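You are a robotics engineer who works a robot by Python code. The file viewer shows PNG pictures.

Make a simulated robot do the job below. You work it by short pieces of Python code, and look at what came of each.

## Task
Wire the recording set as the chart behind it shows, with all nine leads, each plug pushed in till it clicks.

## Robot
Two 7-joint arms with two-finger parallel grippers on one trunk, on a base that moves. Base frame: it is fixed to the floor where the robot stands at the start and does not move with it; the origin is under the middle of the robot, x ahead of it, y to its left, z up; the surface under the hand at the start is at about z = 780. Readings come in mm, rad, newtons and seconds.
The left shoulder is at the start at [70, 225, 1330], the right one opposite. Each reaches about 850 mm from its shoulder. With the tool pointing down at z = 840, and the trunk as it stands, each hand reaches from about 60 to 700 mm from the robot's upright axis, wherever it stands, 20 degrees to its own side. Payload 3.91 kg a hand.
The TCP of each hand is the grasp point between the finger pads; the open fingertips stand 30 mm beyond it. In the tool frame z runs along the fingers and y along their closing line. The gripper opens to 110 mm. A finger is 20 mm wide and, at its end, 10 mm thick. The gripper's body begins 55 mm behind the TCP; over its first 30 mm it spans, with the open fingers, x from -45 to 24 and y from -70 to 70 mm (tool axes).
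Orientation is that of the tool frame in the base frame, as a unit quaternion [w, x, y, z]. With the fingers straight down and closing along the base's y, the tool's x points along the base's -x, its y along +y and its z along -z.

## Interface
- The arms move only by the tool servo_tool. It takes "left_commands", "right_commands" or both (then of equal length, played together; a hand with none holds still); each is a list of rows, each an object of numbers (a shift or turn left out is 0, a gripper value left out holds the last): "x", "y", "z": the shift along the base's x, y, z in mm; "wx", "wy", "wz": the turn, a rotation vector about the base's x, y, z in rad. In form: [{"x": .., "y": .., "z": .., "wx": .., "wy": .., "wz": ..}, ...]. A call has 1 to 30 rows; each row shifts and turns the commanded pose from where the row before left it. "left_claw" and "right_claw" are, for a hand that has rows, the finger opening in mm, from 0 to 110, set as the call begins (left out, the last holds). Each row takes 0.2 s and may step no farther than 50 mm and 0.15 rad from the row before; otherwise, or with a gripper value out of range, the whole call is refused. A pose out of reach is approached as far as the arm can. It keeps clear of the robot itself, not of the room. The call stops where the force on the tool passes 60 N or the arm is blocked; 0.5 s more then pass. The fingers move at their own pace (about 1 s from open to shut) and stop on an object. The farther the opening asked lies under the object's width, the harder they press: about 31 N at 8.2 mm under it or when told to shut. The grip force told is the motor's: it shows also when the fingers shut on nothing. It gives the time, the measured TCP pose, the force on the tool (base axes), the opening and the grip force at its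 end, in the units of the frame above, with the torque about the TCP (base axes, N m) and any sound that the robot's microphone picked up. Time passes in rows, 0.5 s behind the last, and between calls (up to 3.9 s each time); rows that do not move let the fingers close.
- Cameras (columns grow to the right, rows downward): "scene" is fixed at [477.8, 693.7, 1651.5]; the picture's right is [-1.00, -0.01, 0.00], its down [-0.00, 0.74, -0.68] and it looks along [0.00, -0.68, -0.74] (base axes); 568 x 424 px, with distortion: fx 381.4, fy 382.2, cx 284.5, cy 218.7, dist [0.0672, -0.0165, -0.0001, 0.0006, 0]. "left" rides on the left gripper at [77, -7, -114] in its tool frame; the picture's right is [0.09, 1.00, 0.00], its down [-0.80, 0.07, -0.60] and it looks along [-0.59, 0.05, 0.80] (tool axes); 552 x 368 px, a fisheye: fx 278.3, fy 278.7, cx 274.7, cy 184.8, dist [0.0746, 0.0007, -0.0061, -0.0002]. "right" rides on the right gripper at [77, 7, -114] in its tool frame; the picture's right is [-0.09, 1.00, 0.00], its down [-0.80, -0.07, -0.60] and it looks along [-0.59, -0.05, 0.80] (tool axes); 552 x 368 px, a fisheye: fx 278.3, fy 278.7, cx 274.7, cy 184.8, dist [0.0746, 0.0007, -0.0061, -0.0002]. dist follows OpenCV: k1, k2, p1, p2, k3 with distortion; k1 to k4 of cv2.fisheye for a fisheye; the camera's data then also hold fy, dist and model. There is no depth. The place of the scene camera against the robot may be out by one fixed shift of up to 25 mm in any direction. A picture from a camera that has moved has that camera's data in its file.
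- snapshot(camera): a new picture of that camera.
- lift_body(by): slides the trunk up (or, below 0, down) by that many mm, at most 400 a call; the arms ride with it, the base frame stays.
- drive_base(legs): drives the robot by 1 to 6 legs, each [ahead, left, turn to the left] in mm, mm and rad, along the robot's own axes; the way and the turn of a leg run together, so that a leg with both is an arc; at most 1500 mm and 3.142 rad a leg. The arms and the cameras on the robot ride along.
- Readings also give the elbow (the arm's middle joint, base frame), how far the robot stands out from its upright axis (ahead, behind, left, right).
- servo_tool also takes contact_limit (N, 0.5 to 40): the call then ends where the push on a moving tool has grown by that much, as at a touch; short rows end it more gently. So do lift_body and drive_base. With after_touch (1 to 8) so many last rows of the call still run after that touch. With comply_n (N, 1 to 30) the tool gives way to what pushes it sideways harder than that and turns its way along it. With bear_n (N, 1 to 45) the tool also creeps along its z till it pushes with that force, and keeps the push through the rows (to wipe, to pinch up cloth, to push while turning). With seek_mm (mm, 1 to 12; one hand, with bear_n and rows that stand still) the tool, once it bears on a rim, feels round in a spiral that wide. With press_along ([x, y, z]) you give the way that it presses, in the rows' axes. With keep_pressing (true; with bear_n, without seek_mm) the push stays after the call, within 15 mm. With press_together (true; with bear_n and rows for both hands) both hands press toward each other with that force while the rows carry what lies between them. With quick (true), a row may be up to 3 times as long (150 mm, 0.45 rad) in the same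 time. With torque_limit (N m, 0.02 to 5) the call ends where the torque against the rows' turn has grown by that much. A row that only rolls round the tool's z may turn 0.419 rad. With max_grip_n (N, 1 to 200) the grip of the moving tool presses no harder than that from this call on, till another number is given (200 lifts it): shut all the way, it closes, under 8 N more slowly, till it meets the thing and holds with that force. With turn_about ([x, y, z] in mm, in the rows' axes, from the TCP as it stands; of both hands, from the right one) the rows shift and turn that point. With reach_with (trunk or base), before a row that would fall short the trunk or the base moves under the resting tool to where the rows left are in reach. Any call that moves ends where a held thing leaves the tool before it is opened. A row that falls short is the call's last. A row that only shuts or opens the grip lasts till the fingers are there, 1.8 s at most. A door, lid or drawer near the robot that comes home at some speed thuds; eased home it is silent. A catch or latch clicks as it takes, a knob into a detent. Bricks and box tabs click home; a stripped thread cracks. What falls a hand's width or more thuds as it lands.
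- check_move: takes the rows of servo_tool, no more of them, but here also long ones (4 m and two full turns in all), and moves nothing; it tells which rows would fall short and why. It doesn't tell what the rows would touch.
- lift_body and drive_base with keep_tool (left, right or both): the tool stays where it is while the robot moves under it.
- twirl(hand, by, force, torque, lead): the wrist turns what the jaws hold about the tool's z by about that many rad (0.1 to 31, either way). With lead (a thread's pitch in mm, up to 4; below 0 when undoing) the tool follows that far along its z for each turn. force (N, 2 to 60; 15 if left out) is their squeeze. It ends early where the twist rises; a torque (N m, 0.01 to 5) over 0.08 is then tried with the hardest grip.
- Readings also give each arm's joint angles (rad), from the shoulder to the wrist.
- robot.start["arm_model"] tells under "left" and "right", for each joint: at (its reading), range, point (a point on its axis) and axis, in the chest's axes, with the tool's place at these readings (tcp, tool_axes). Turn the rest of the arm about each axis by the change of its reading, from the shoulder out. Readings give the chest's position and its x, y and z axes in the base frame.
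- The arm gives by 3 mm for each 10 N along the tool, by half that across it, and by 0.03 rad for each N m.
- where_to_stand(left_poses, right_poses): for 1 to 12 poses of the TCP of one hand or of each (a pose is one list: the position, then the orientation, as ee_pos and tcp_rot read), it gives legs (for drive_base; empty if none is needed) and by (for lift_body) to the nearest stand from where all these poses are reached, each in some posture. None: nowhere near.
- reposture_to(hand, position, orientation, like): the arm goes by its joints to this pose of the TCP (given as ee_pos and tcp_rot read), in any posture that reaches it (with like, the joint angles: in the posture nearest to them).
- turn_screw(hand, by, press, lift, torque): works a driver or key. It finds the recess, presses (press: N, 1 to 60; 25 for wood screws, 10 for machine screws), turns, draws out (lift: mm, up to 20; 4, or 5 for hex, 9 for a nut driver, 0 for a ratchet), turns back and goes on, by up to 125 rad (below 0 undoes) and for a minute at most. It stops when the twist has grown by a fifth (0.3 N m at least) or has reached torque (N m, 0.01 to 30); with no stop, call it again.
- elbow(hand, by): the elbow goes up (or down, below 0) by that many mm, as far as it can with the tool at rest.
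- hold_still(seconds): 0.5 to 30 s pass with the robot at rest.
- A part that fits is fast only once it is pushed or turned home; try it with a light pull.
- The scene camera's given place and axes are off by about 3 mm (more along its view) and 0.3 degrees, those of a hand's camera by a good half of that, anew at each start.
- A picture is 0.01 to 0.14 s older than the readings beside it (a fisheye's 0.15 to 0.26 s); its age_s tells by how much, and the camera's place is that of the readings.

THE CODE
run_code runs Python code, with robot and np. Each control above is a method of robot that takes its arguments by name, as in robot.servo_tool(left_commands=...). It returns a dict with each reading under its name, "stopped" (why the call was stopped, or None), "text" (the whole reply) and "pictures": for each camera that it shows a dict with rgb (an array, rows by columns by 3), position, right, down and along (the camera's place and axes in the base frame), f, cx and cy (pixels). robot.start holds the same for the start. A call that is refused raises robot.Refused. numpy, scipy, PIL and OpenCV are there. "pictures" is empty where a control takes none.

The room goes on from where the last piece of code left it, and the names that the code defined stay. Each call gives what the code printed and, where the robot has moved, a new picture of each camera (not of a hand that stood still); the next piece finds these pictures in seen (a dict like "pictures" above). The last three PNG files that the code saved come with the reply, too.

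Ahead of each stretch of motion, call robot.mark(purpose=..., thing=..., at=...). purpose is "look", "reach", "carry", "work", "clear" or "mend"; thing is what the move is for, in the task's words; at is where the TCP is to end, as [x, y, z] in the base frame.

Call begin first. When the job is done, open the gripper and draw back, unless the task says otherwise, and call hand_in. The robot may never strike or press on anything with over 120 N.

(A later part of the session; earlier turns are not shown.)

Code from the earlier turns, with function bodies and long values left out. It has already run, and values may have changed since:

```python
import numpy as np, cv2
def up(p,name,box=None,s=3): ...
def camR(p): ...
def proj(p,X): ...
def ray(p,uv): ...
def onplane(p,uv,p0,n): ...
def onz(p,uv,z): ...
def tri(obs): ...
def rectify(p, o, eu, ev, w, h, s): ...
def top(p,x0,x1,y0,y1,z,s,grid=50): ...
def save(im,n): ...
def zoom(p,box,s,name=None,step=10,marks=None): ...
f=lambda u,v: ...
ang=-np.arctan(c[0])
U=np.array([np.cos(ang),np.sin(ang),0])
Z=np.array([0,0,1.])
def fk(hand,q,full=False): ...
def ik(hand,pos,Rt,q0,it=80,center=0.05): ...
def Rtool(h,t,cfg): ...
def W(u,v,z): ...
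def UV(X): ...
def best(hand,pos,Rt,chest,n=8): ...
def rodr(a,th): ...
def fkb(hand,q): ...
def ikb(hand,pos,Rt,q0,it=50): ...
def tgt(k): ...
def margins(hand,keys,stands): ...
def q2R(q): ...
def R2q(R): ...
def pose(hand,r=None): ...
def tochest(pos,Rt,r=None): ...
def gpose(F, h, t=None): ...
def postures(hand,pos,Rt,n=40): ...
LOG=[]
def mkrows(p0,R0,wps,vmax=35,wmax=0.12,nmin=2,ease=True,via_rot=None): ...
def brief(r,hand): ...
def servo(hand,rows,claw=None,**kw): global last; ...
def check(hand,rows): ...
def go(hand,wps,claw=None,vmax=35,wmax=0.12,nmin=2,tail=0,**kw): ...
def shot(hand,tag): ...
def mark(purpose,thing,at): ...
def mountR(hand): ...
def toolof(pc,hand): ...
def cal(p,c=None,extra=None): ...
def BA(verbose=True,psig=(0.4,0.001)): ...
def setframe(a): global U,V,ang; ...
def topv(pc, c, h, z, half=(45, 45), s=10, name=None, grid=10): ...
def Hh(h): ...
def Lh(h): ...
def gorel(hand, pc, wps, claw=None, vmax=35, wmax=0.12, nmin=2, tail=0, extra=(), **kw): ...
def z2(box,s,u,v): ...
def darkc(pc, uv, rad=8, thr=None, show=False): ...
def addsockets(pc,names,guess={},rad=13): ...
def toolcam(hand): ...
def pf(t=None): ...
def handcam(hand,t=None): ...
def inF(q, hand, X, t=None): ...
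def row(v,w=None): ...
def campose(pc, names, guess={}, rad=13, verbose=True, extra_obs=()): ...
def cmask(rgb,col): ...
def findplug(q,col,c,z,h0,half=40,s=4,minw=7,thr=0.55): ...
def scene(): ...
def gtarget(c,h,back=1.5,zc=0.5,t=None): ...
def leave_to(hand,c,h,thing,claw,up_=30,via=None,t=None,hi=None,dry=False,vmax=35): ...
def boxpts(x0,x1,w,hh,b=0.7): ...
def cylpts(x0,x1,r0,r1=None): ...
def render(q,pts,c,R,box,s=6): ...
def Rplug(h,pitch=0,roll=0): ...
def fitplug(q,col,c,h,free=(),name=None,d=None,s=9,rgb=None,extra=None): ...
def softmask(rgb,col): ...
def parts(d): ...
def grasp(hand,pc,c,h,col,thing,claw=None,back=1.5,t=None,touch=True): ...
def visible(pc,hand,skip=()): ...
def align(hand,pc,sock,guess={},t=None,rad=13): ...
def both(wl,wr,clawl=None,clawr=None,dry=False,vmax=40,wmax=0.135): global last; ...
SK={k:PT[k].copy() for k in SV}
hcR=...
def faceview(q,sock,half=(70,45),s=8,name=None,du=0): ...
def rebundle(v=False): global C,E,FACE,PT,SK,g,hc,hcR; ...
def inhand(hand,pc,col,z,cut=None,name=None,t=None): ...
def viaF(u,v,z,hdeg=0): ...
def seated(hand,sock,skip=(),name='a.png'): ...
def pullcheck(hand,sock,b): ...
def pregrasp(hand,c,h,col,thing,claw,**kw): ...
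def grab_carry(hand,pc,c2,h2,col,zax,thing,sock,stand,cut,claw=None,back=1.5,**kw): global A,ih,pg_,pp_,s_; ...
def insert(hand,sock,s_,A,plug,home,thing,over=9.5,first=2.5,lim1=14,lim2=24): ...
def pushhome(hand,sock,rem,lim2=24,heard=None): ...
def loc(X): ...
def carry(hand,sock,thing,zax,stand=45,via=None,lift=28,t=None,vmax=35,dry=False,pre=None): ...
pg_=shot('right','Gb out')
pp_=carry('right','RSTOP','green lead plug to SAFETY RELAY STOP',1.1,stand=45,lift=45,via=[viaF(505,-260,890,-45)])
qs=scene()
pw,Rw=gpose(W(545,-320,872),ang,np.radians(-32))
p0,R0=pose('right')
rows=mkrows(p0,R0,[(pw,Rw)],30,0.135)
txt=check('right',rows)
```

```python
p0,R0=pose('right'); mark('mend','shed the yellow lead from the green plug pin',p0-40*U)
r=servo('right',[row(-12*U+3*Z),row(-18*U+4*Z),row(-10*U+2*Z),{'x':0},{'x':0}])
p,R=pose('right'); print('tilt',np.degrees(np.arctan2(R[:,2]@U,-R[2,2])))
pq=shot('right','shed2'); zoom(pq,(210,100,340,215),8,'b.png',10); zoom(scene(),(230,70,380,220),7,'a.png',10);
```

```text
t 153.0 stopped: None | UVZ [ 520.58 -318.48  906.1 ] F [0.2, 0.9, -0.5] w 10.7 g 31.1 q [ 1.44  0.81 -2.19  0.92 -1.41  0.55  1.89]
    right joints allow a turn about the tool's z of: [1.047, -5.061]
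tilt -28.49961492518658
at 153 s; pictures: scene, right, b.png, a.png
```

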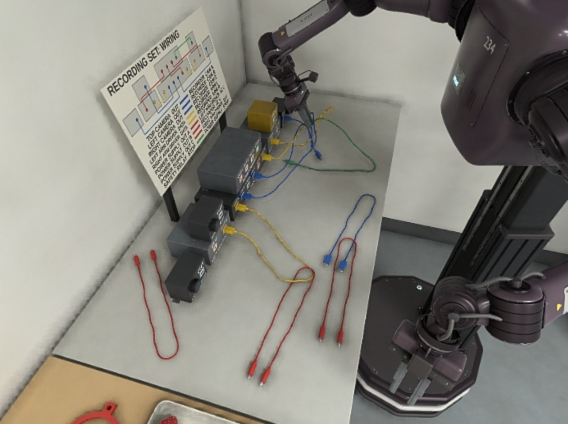

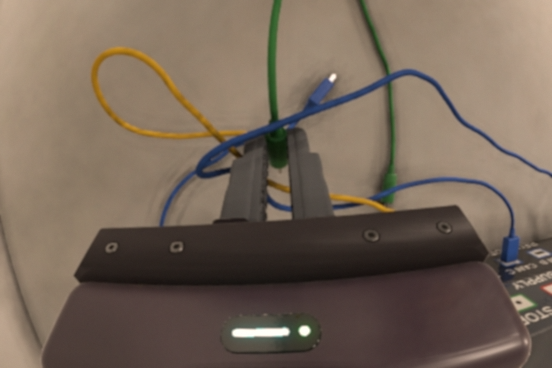

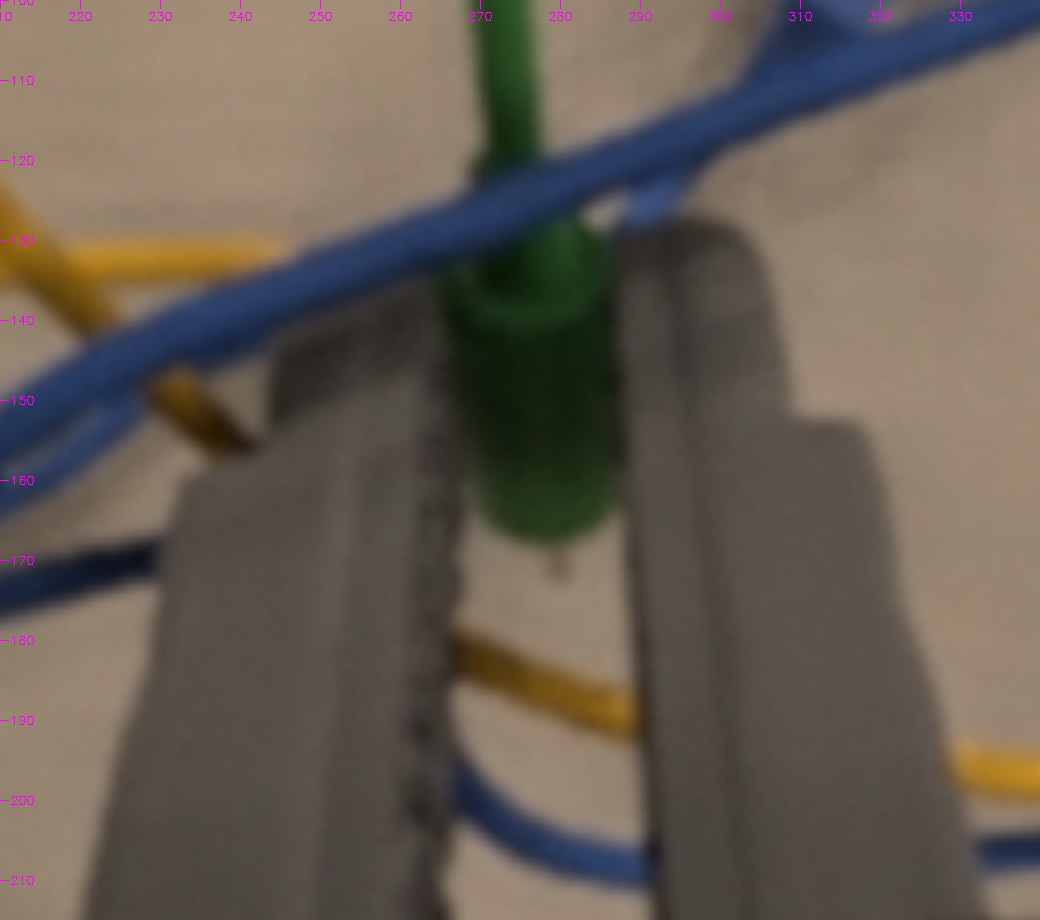

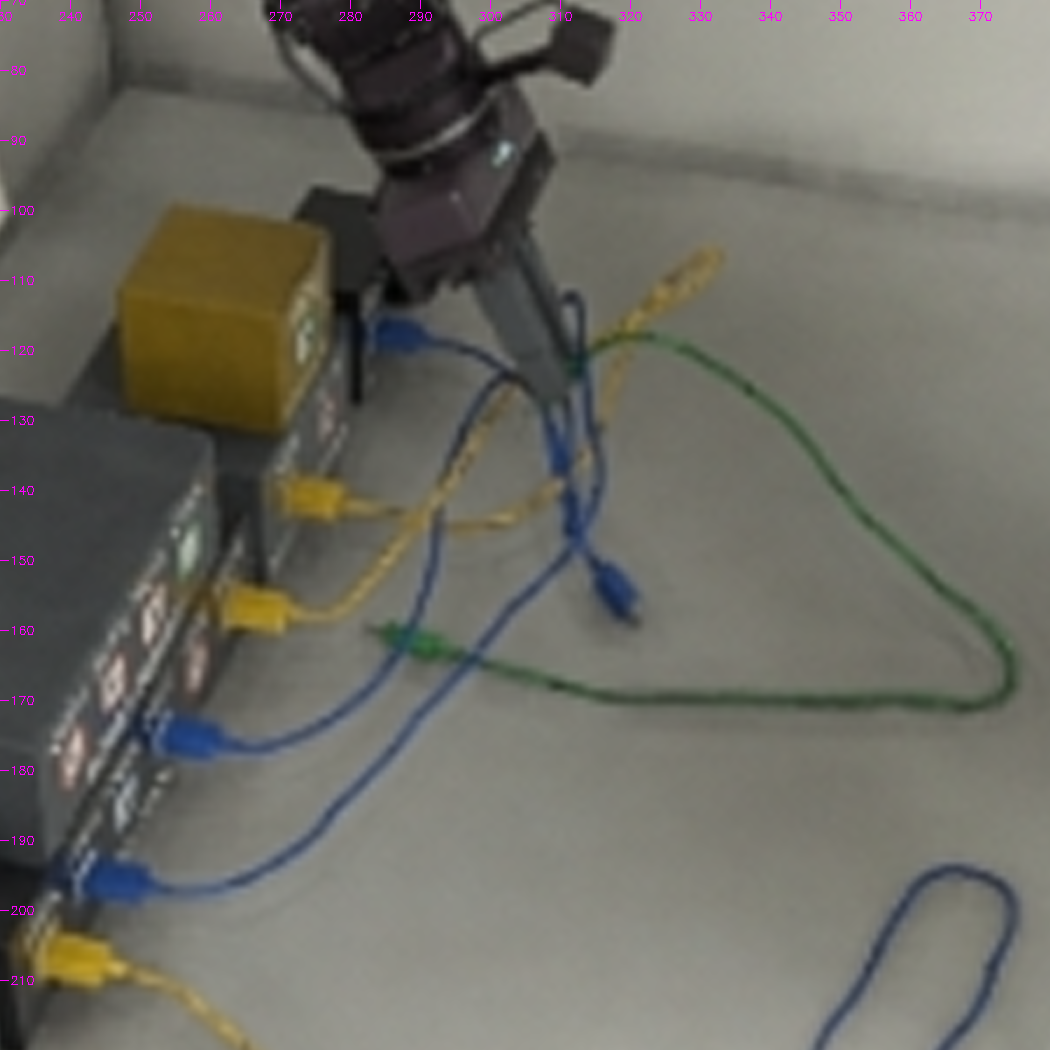

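```python
pi_,Ri=gpose(SK['RSTOP']-45*U-1.1*Z,ang)
wps=[gpose(W(535,-316,897),ang,np.radians(18)),(pi_-14*U+[0,0,5],Ri),(pi_,Ri)]
txt=check('right',mkrows(*pose('right'),wps,30,0.135)); print(txt)
if 'every row' in txt:
    mark('carry','green lead plug to SAFETY RELAY STOP',pi_); go('right',wps,vmax=30,wmax=0.135,tail=1)
    pp_=shot('right','RSTOP pre2'); zoom(pp_,(230,110,320,215),10,'b.png',10); s_,A=align('right',pp_,'RSTOP',rad=7); ih=inhand('right',pp_,'g',1.1,169)
```

```text
every row is in reach
t 156.2 stopped: None | UVZ [ 581.77 -314.63  910.3 ] F [0.6, -0.5, -0.9] w 10.7 g 31.2 q [ 1.45  1.38 -2.05  1.7  -0.59 -0.32  2.06]
    right joints allow a turn about the tool's z of: [0.873, -5.061]
   miss [1.09 0.39 1.3 ] [-0.73  6.77 -1.82]
n 3 adj [ 0.8  -0.23 -0.63  1.25  2.81 -0.79] res 0.058235924266114125
socket in F [45.28 -0.87  0.33] direct [45.28 -0.88  0.29] False U in F [100.    -0.07   0.57] Z in F [ -0.57  -0.18 100.  ]
in hand RSTOP pre2 [2.82 0.21 1.1 ] -0.9 0.072
at 156 s; pictures: scene, right, b.png
```

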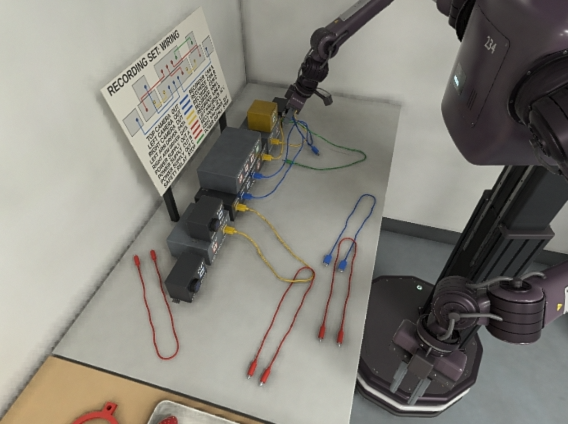

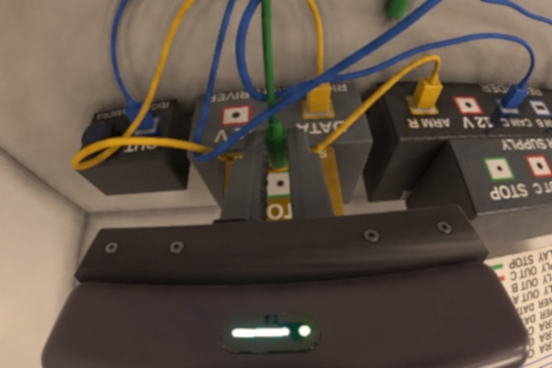

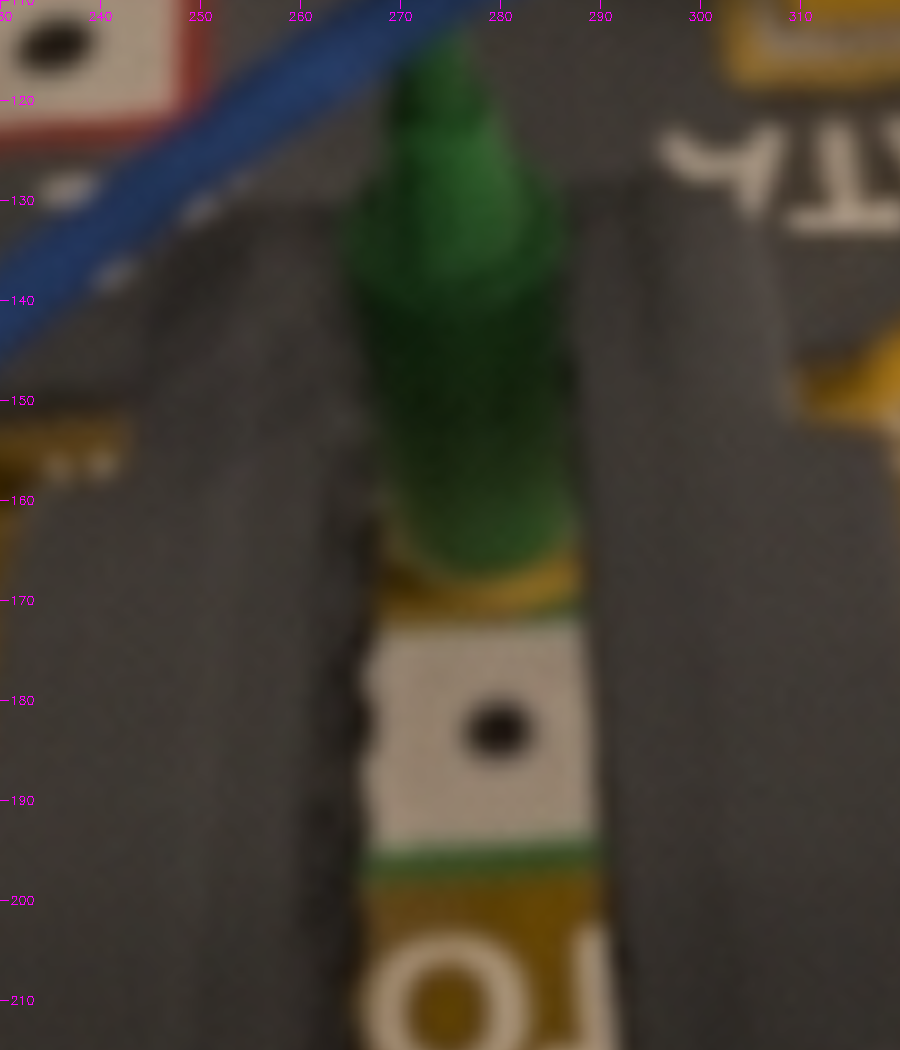

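```python
pw,Rw=gpose(W(503,-318,878),ang,np.radians(-30))
wps=[gpose(W(548,-316,876),ang,np.radians(-12)),(pw,Rw)]
txt=check('right',mkrows(*pose('right'),wps,30,0.135)); print(txt)
if 'every row' in txt:
    mark('mend','shed the yellow lead from the green plug pin',pw); go('right',wps,vmax=30,wmax=0.135,tail=2)
    pq=shot('right','shed3'); zoom(pq,(210,100,340,215),8,'b.png',10); qs=scene(); p,R=pose('right'); tip=p+R@(pf().T@[28,0,1.1]+[0,0,30]); zoom(qs,(230,70,380,220),7,'a.png',10,marks=[proj(qs,tip)]); print(UV(tip))
```

```text
every row is in reach
t 158.5 stopped: None | UVZ [ 516.06 -317.59  904.5 ] F [-0.1, 0.2, -0.5] w 10.7 g 31.1 q [ 1.44  0.78 -2.23  0.9  -1.42  0.58  1.88]
    right joints allow a turn about the tool's z of: [1.047, -5.061]
   miss [-1.94  0.41  0.52] [ 3.16 -7.65  7.08]
[ 518.33 -317.33  856.23]
at 159 s; pictures: scene, right, b.png, a.png
```

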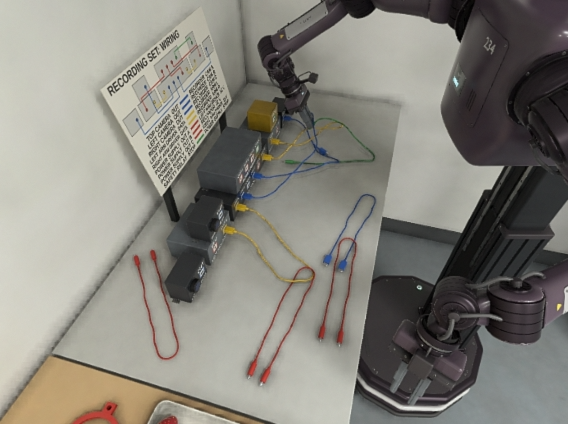

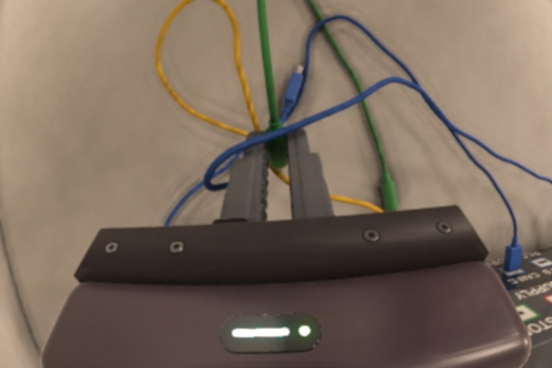

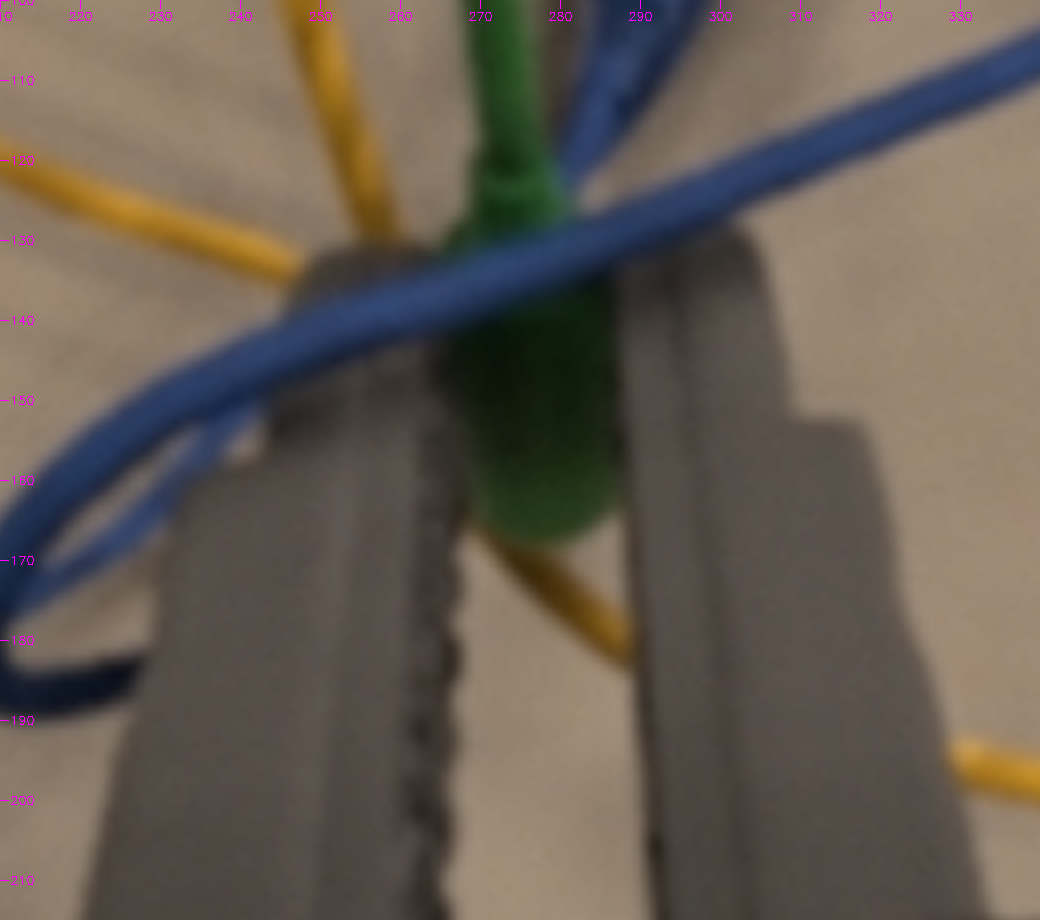

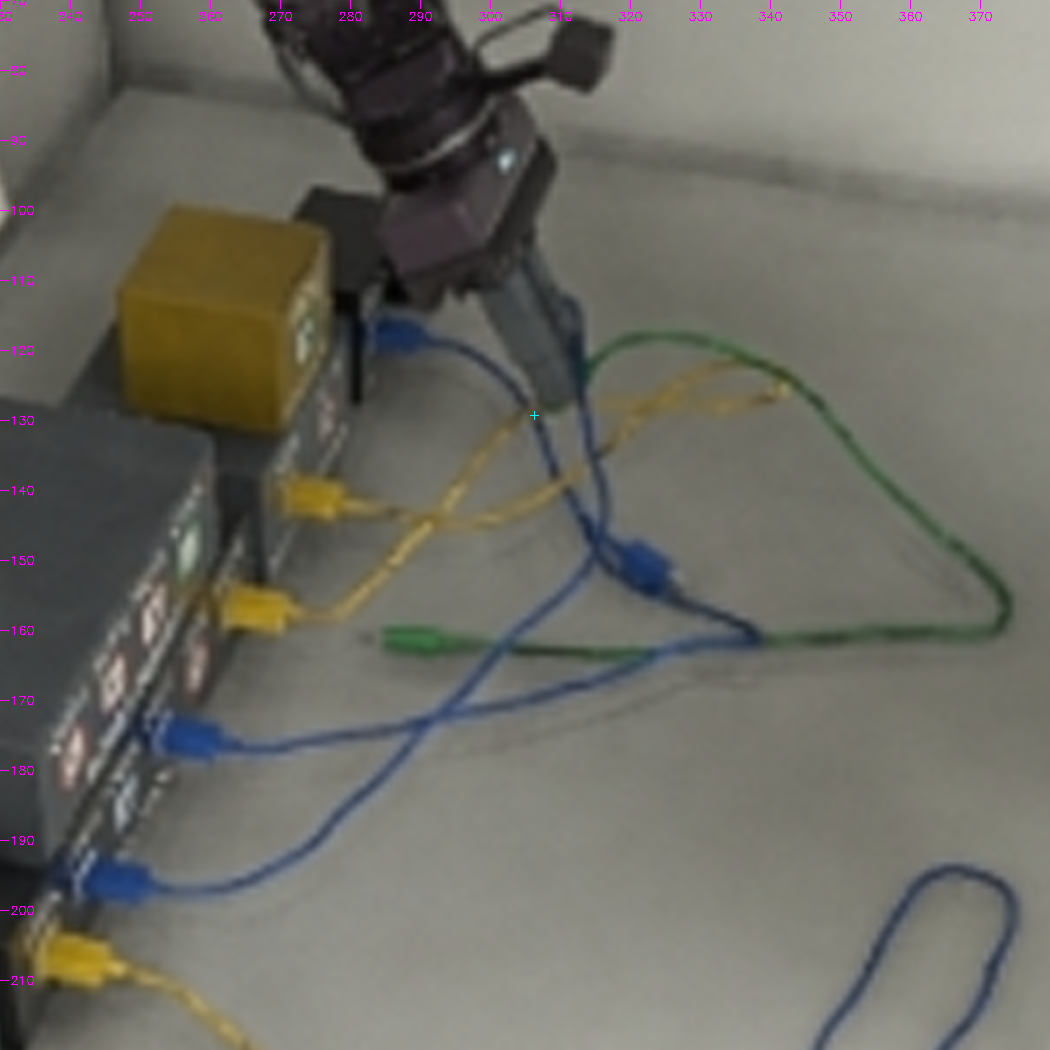

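```python
def enh(im,gam=0.55): return (255*(im/255.)**gam).astype(np.uint8)
save(np.hstack([enh(zoom(LOG[-3] if False else [l for l in LOG if l['tag']=='shed2'][0],(258,150,300,195),16,step=5)),enh(zoom(pq,(258,150,300,195),16,step=5))]),'a.png')
save(enh(zoom(pq,(140,0,420,235),5,step=20),0.7),'b.png')
```

```text
at 159 s; pictures: a.png, b.png
```

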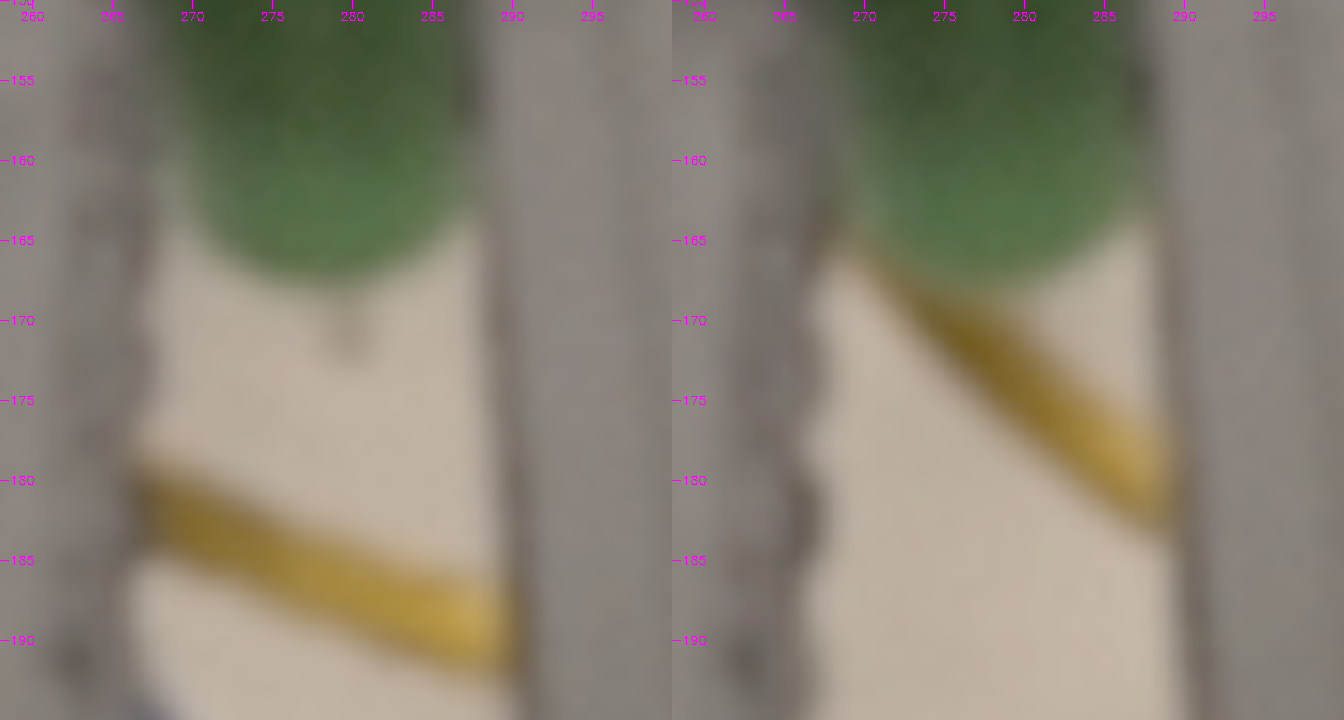

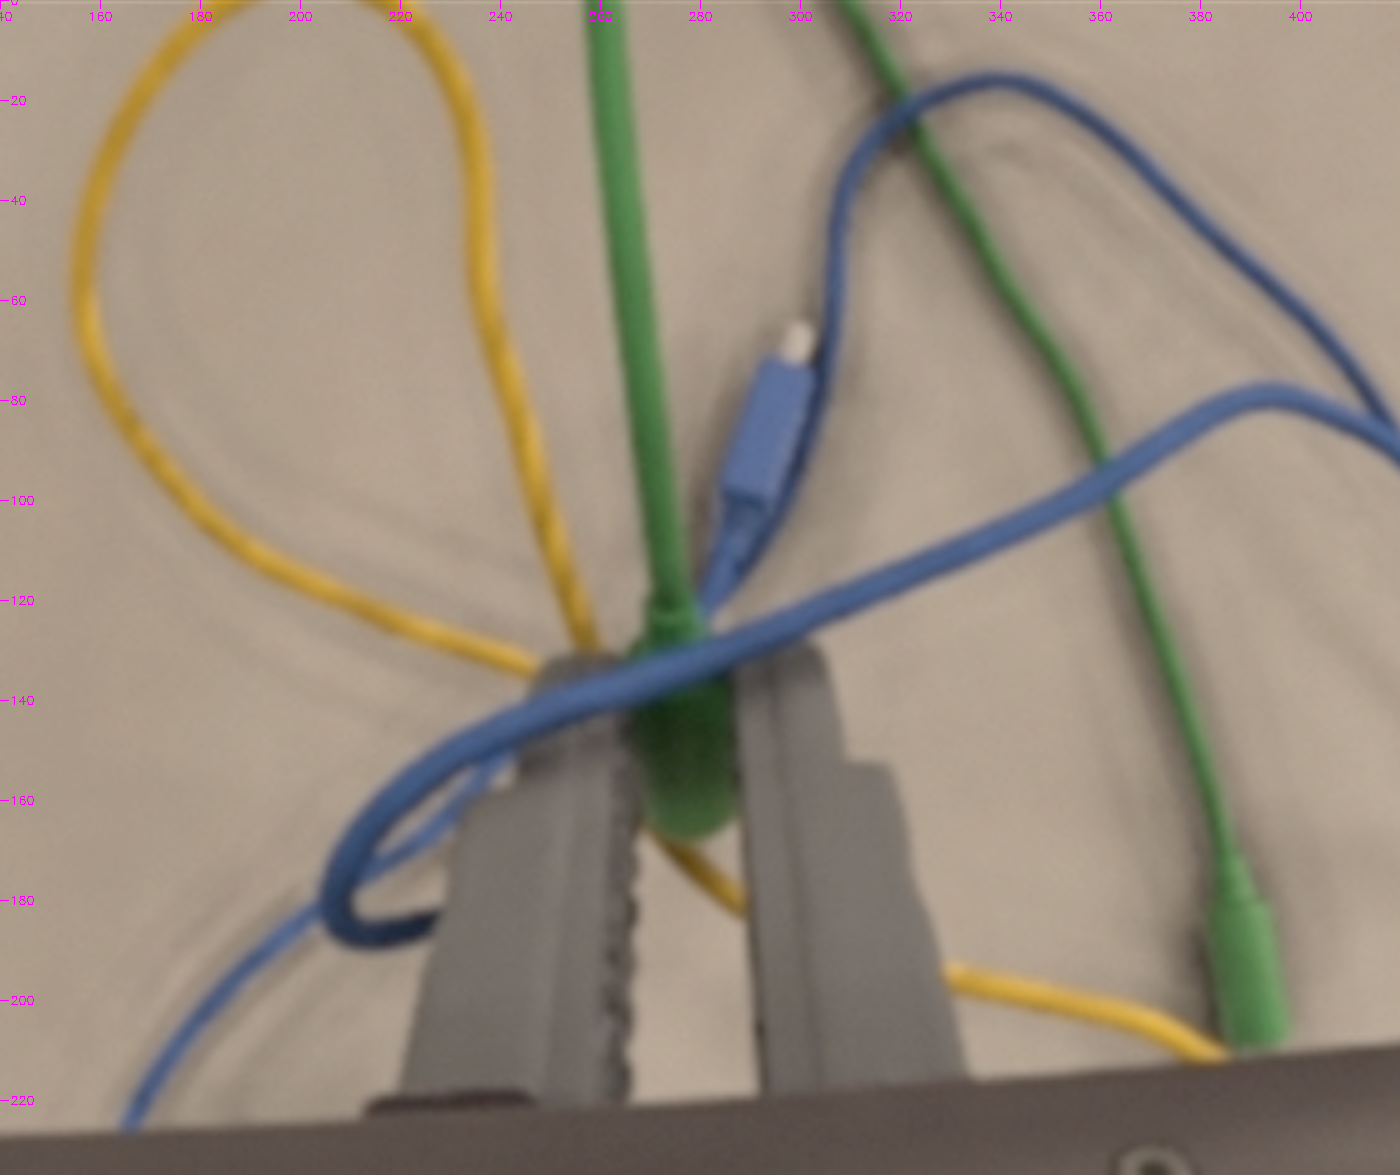

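```python
pw,Rw=gpose(W(462,-318,882),ang,np.radians(-45))
wps=[(pw,Rw)]
txt=check('right',mkrows(*pose('right'),wps,30,0.135)); print(txt)
if 'every row' in txt:
    mark('mend','shed the yellow lead from the green plug pin',pw); go('right',wps,vmax=30,wmax=0.135,tail=2)
    pq=shot('right','shed4'); save(enh(zoom(pq,(140,0,420,235),5,step=20),0.7),'b.png'); qs=scene(); p,R=pose('right'); tip=p+R@(pf().T@[28,0,1.1]+[0,0,30]); zoom(qs,(230,70,390,220),7,'a.png',10,marks=[proj(qs,tip)]); print(UV(tip))
```

```text
right hand would fall short: row 2, 3 (row 2: joint 3, 5 at its end (1 is at the shoulder); short by 3.0 mm and 0.035 rad; the last pose is in reach with the trunk moved by -50.0 mm; with reach_with the robot looks for a place from which the rows are in reach)
at 159 s; pictures: scene
```

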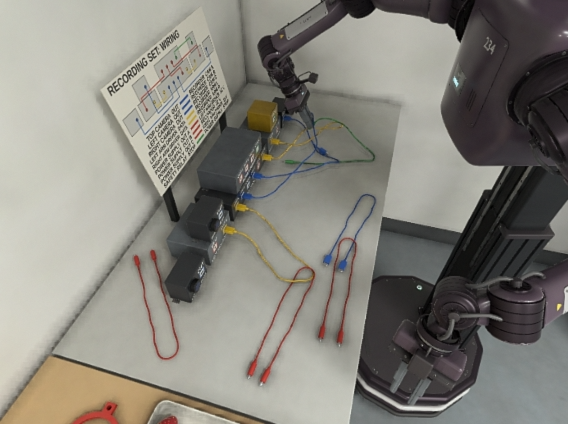

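```python
pw,Rw=gpose(W(458,-318,895),ang,np.radians(-31))
wps=[(pw,Rw)]
txt=check('right',mkrows(*pose('right'),wps,30,0.135)); print(txt)
if 'every row' in txt:
    mark('mend','shed the yellow lead from the green plug pin',pw); go('right',wps,vmax=30,wmax=0.135,tail=2)
    pq=shot('right','shed4'); save(enh(zoom(pq,(140,0,420,235),5,step=20),0.7),'b.png'); qs=scene(); p,R=pose('right'); tip=p+R@(pf().T@[28,0,1.1]+[0,0,30]); zoom(qs,(230,70,390,220),7,'a.png',10,marks=[proj(qs,tip)]); print(UV(tip))
```

```text
every row is in reach
t 160.0 stopped: None | UVZ [ 474.01 -320.03  918.6 ] F [0.1, 0.2, 0.4] w 10.7 g 30.9 q [ 1.5   0.95 -2.17  1.19 -1.44  0.45  1.99]
    right joints allow a turn about the tool's z of: [0.873, -5.061]
   miss [ 0.56 -2.03 -2.12] [-3.74  3.31  0.35]
[ 475.03 -320.25  870.29]
at 160 s; pictures: scene, right, b.png, a.png
```

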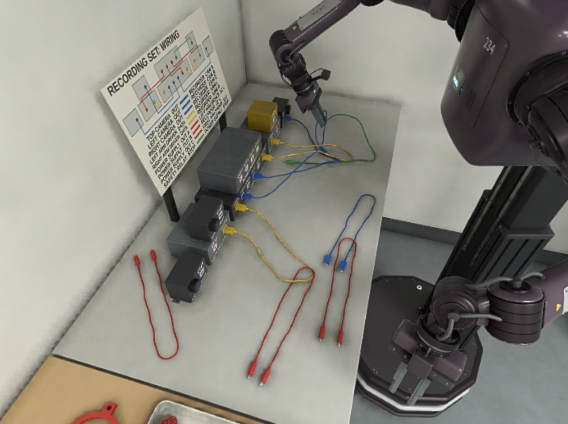

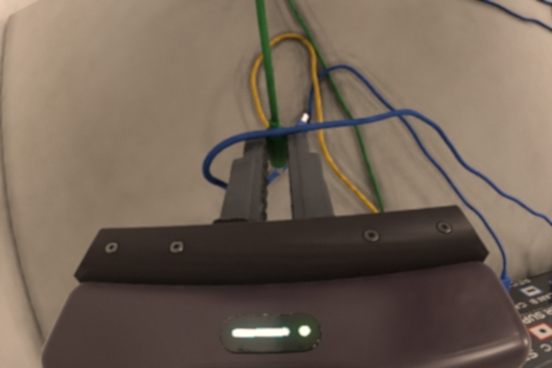

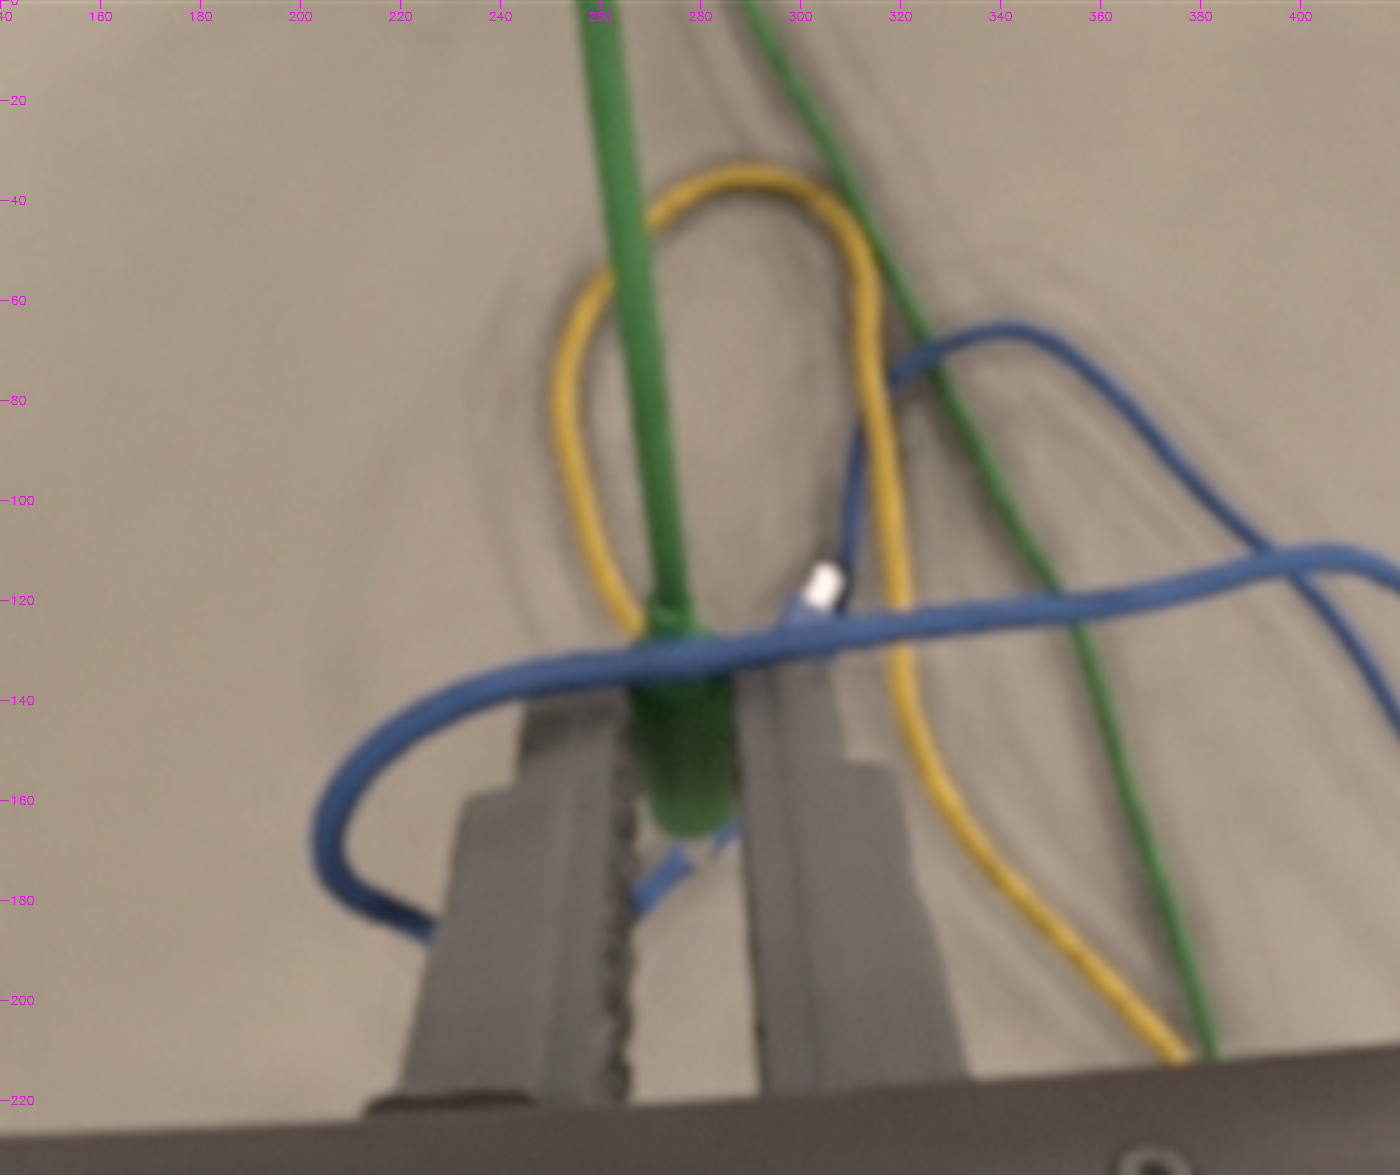

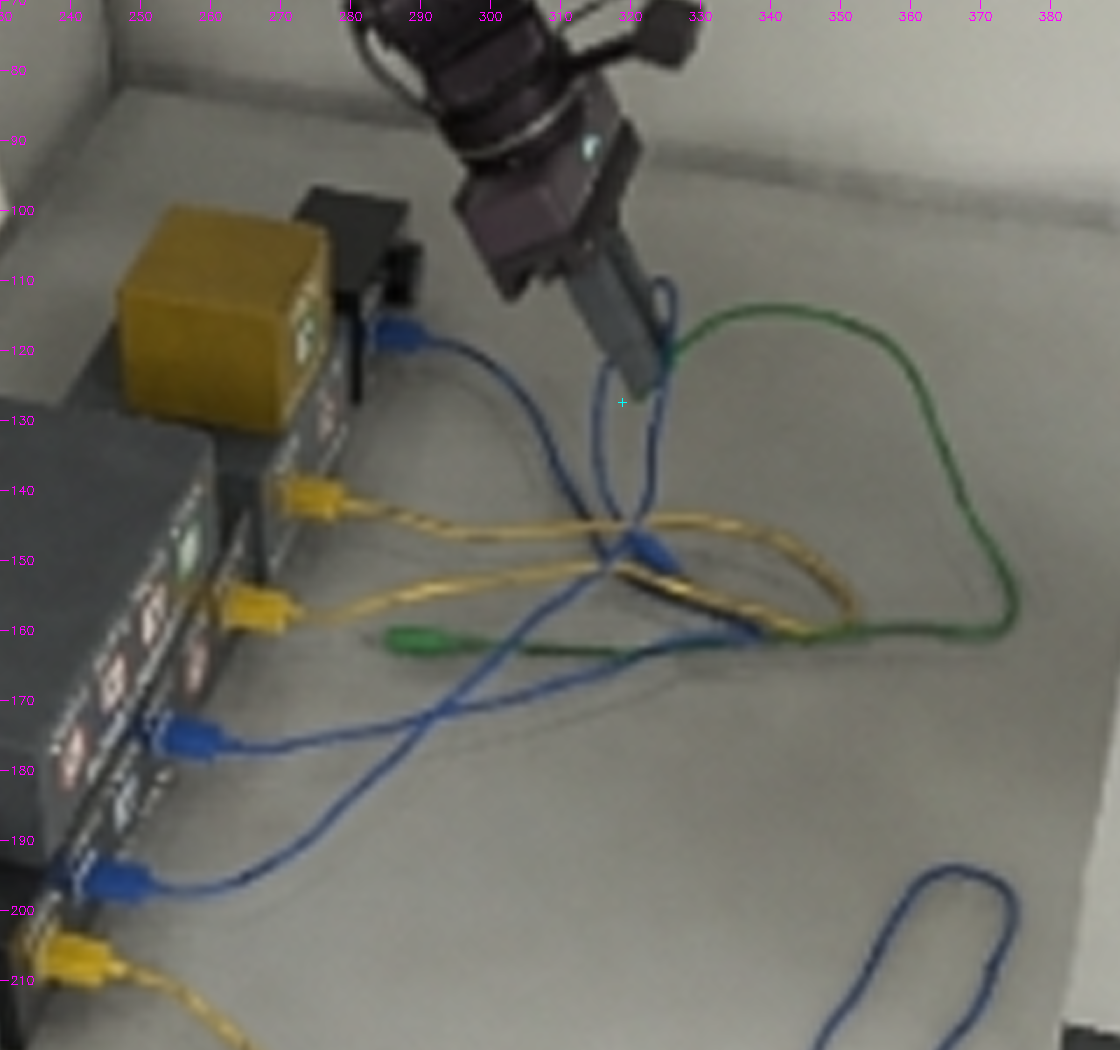

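```python
pi_,Ri=gpose(SK['RSTOP']-45*U-1.1*Z,ang)
wps=[gpose(W(449,-318,890),ang,np.radians(-3)),gpose(W(455,-317,888),ang,np.radians(22)),(pi_-25*U+[0,0,4],Ri),(pi_,Ri)]
txt=check('right',mkrows(*pose('right'),wps,30,0.135)); print(txt)
if 'every row' in txt:
    mark('carry','green lead plug to SAFETY RELAY STOP',pi_); go('right',wps,vmax=30,wmax=0.135,tail=1)
    pp_=shot('right','RSTOP pre3'); save(enh(zoom(pp_,(230,110,320,215),10),0.7),'b.png'); s_,A=align('right',pp_,'RSTOP',rad=7); ih=inhand('right',pp_,'g',1.1,169); zoom(scene(),(230,70,390,220),7,'a.png',10)
```

```text
every row is in reach
t 163.1 stopped: None | UVZ [ 580.33 -315.04  910.4 ] F [-0.4, 0.7, -0.3] w 10.7 g 30.8 q [ 1.49  1.38 -2.11  1.7  -0.57 -0.31  2.07]
    right joints allow a turn about the tool's z of: [0.873, -5.061]
   miss [-0.35 -0.02  1.4 ] [ 5.06 -0.4  -4.5 ]
n 4 adj [0.28 0.11 0.55 1.41 0.73 0.18] res 0.17959470280516143
socket in F [44.22 -0.84  0.13] direct [44.22 -0.87  0.1 ] False U in F [100.     0.38  -0.08] Z in F [  0.08   0.55 100.  ]
in hand RSTOP pre3 [2.79 0.21 1.1 ] -1.0 0.078
at 163 s; pictures: scene, right, b.png, a.png
```

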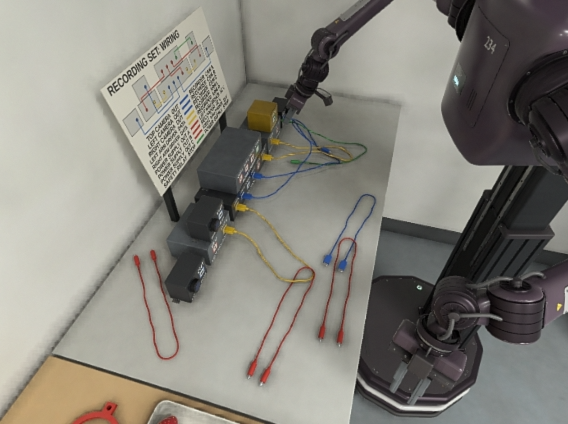

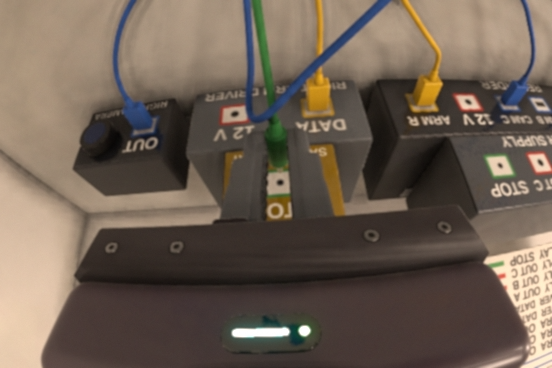

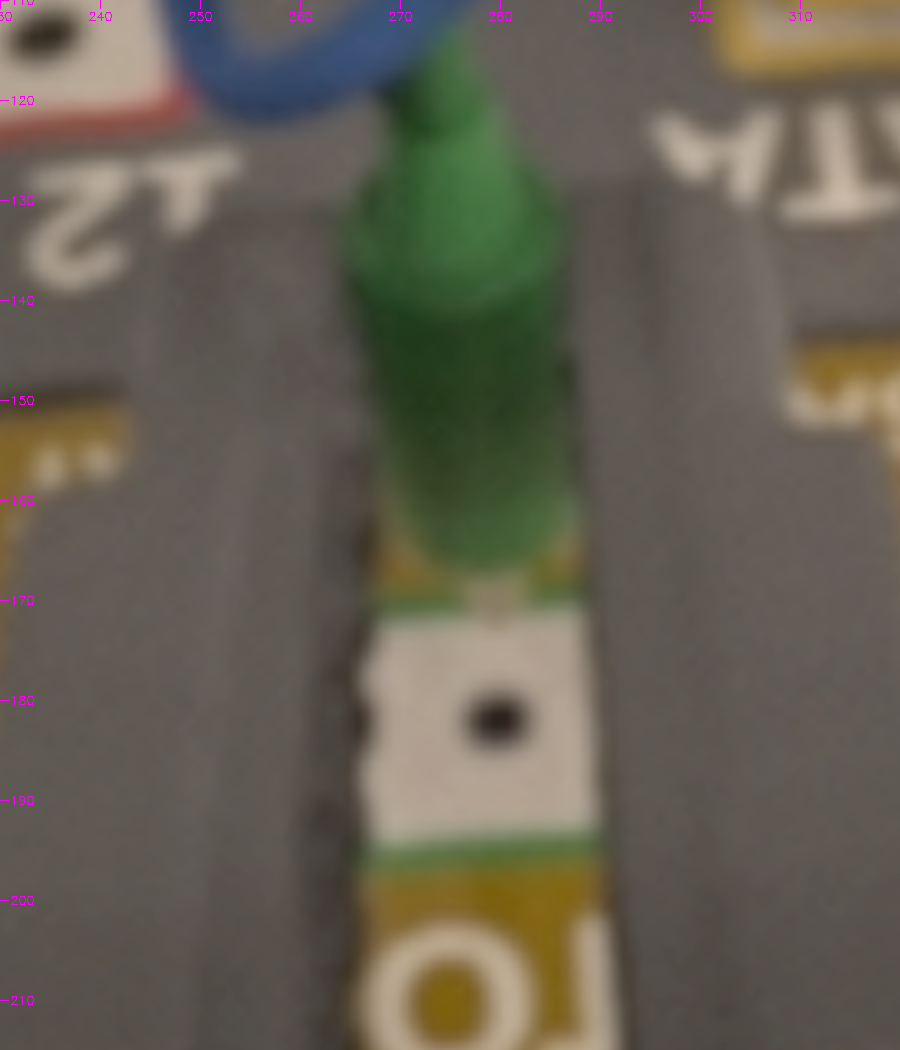

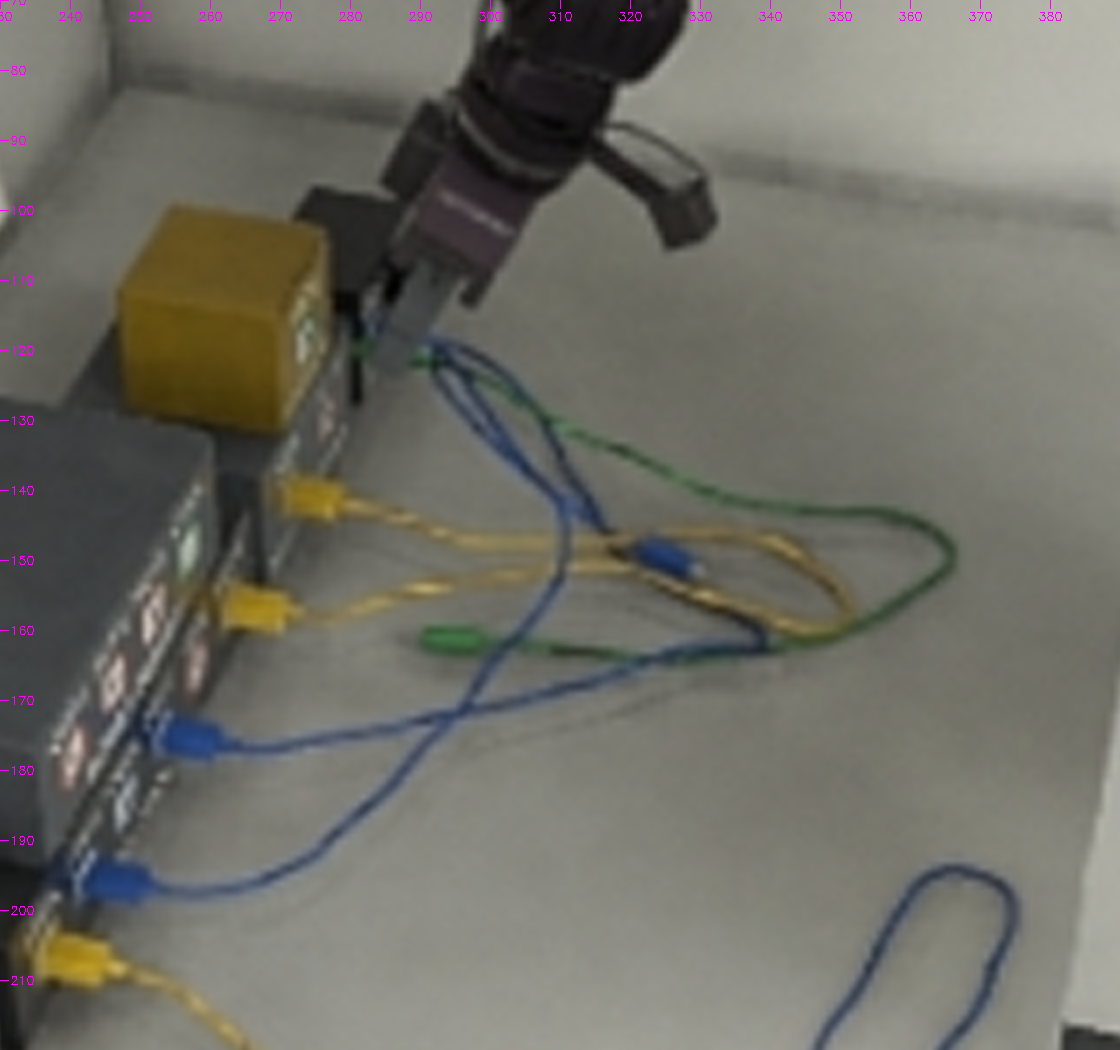

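```python
pin=onz(hcR,(279.6,172.3),0.7+1.3); print('pin tip',pin,'front top',onz(hcR,(278.3,167.6),6.7),'rear top',onz(hcR,(275.5,141.3),6.7))
ok=insert('right','RSTOP',s_,A,(pin[1],0.7),15.5,'green lead plug into SAFETY RELAY STOP',lim1=10); print(ok)
p_=seated('right','RSTOP');
```

```text
pin tip [27.91  0.01  2.  ] front top [14.63 -0.1   6.7 ] rear top [-11.12   0.27   6.7 ]
to go [28.71 -0.99 -0.58]
t 164.9 stopped: None | UVZ [ 604.11 -315.63  909.8 ] F [-5.0, 0.5, 0.6] w 10.7 g 31.0 q [ 1.48  1.31 -2.09  1.61 -0.59 -0.27  2.08]
    right joints allow a turn about the tool's z of: [0.873, -5.061]
moved [23.78 -0.59 -0.6 ] force [-4.95 -0.89  0.6 ]
t 166.6 stopped: None | UVZ [ 608.8  -315.33  909.  ] F [-15.4, 2.6, 4.3] w 10.7 g 30.9 q [ 1.48  1.28 -2.08  1.56 -0.61 -0.24  2.09]
    right joints allow a turn about the tool's z of: [0.873, -5.236]
    heard: snap
moved [ 4.7  0.3 -0.8] force [-15.52  -1.73   4.3 ] heard snap
t 167.6 stopped: None | UVZ [ 608.39 -315.35  909.  ] F [1.8, -1.9, -0.4] w 10.7 g 30.9 q [ 1.47  1.31 -2.08  1.6  -0.58 -0.27  2.08]
    right joints allow a turn about the tool's z of: [0.873, -5.061]
pull 11.7 moved [-0.41 -0.01  0.  ] force [ 2.25 -1.33 -0.4 ] None
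True
n 2 adj [ 0.48 -0.36 -0.03  1.82  1.56  1.01] res 0.183331536112064
seated socket in F [17.    0.43  1.1 ]
at 168 s; pictures: scene, right, a.png
```

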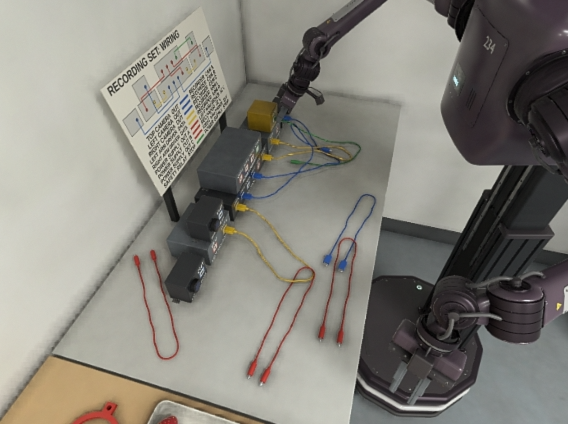

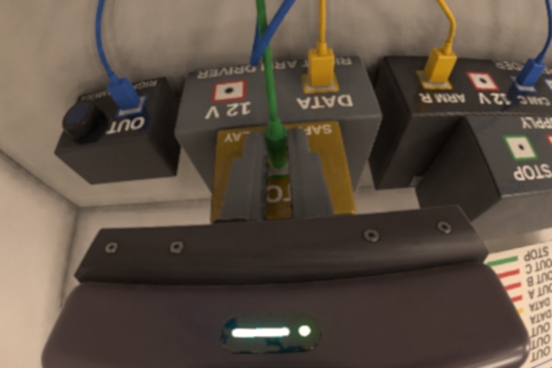

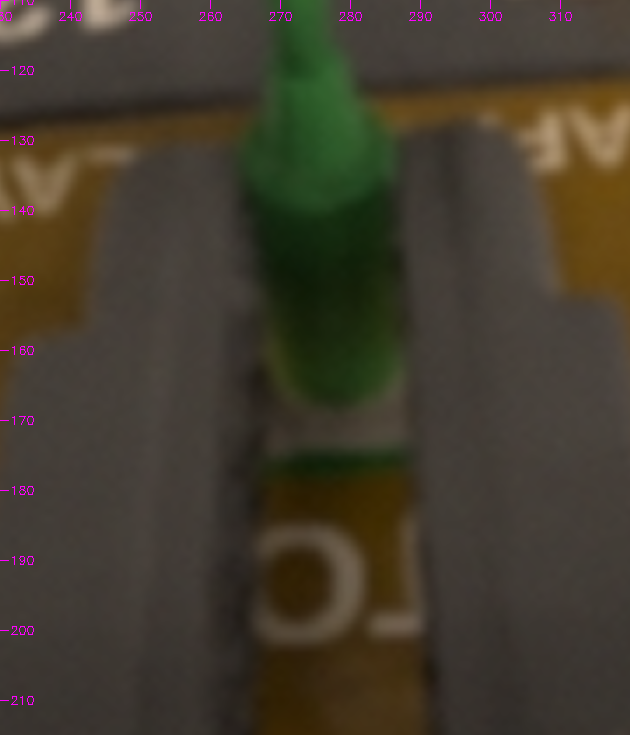

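```python
qs=scene(); zoom(qs,(235,100,385,215),9,'a.png',10); topv(qs,W(450,-250,0),ang,785,half=(200,170),s=3.4,grid=50,name='b.png');
```

```text
at 168 s; pictures: a.png, b.png
```

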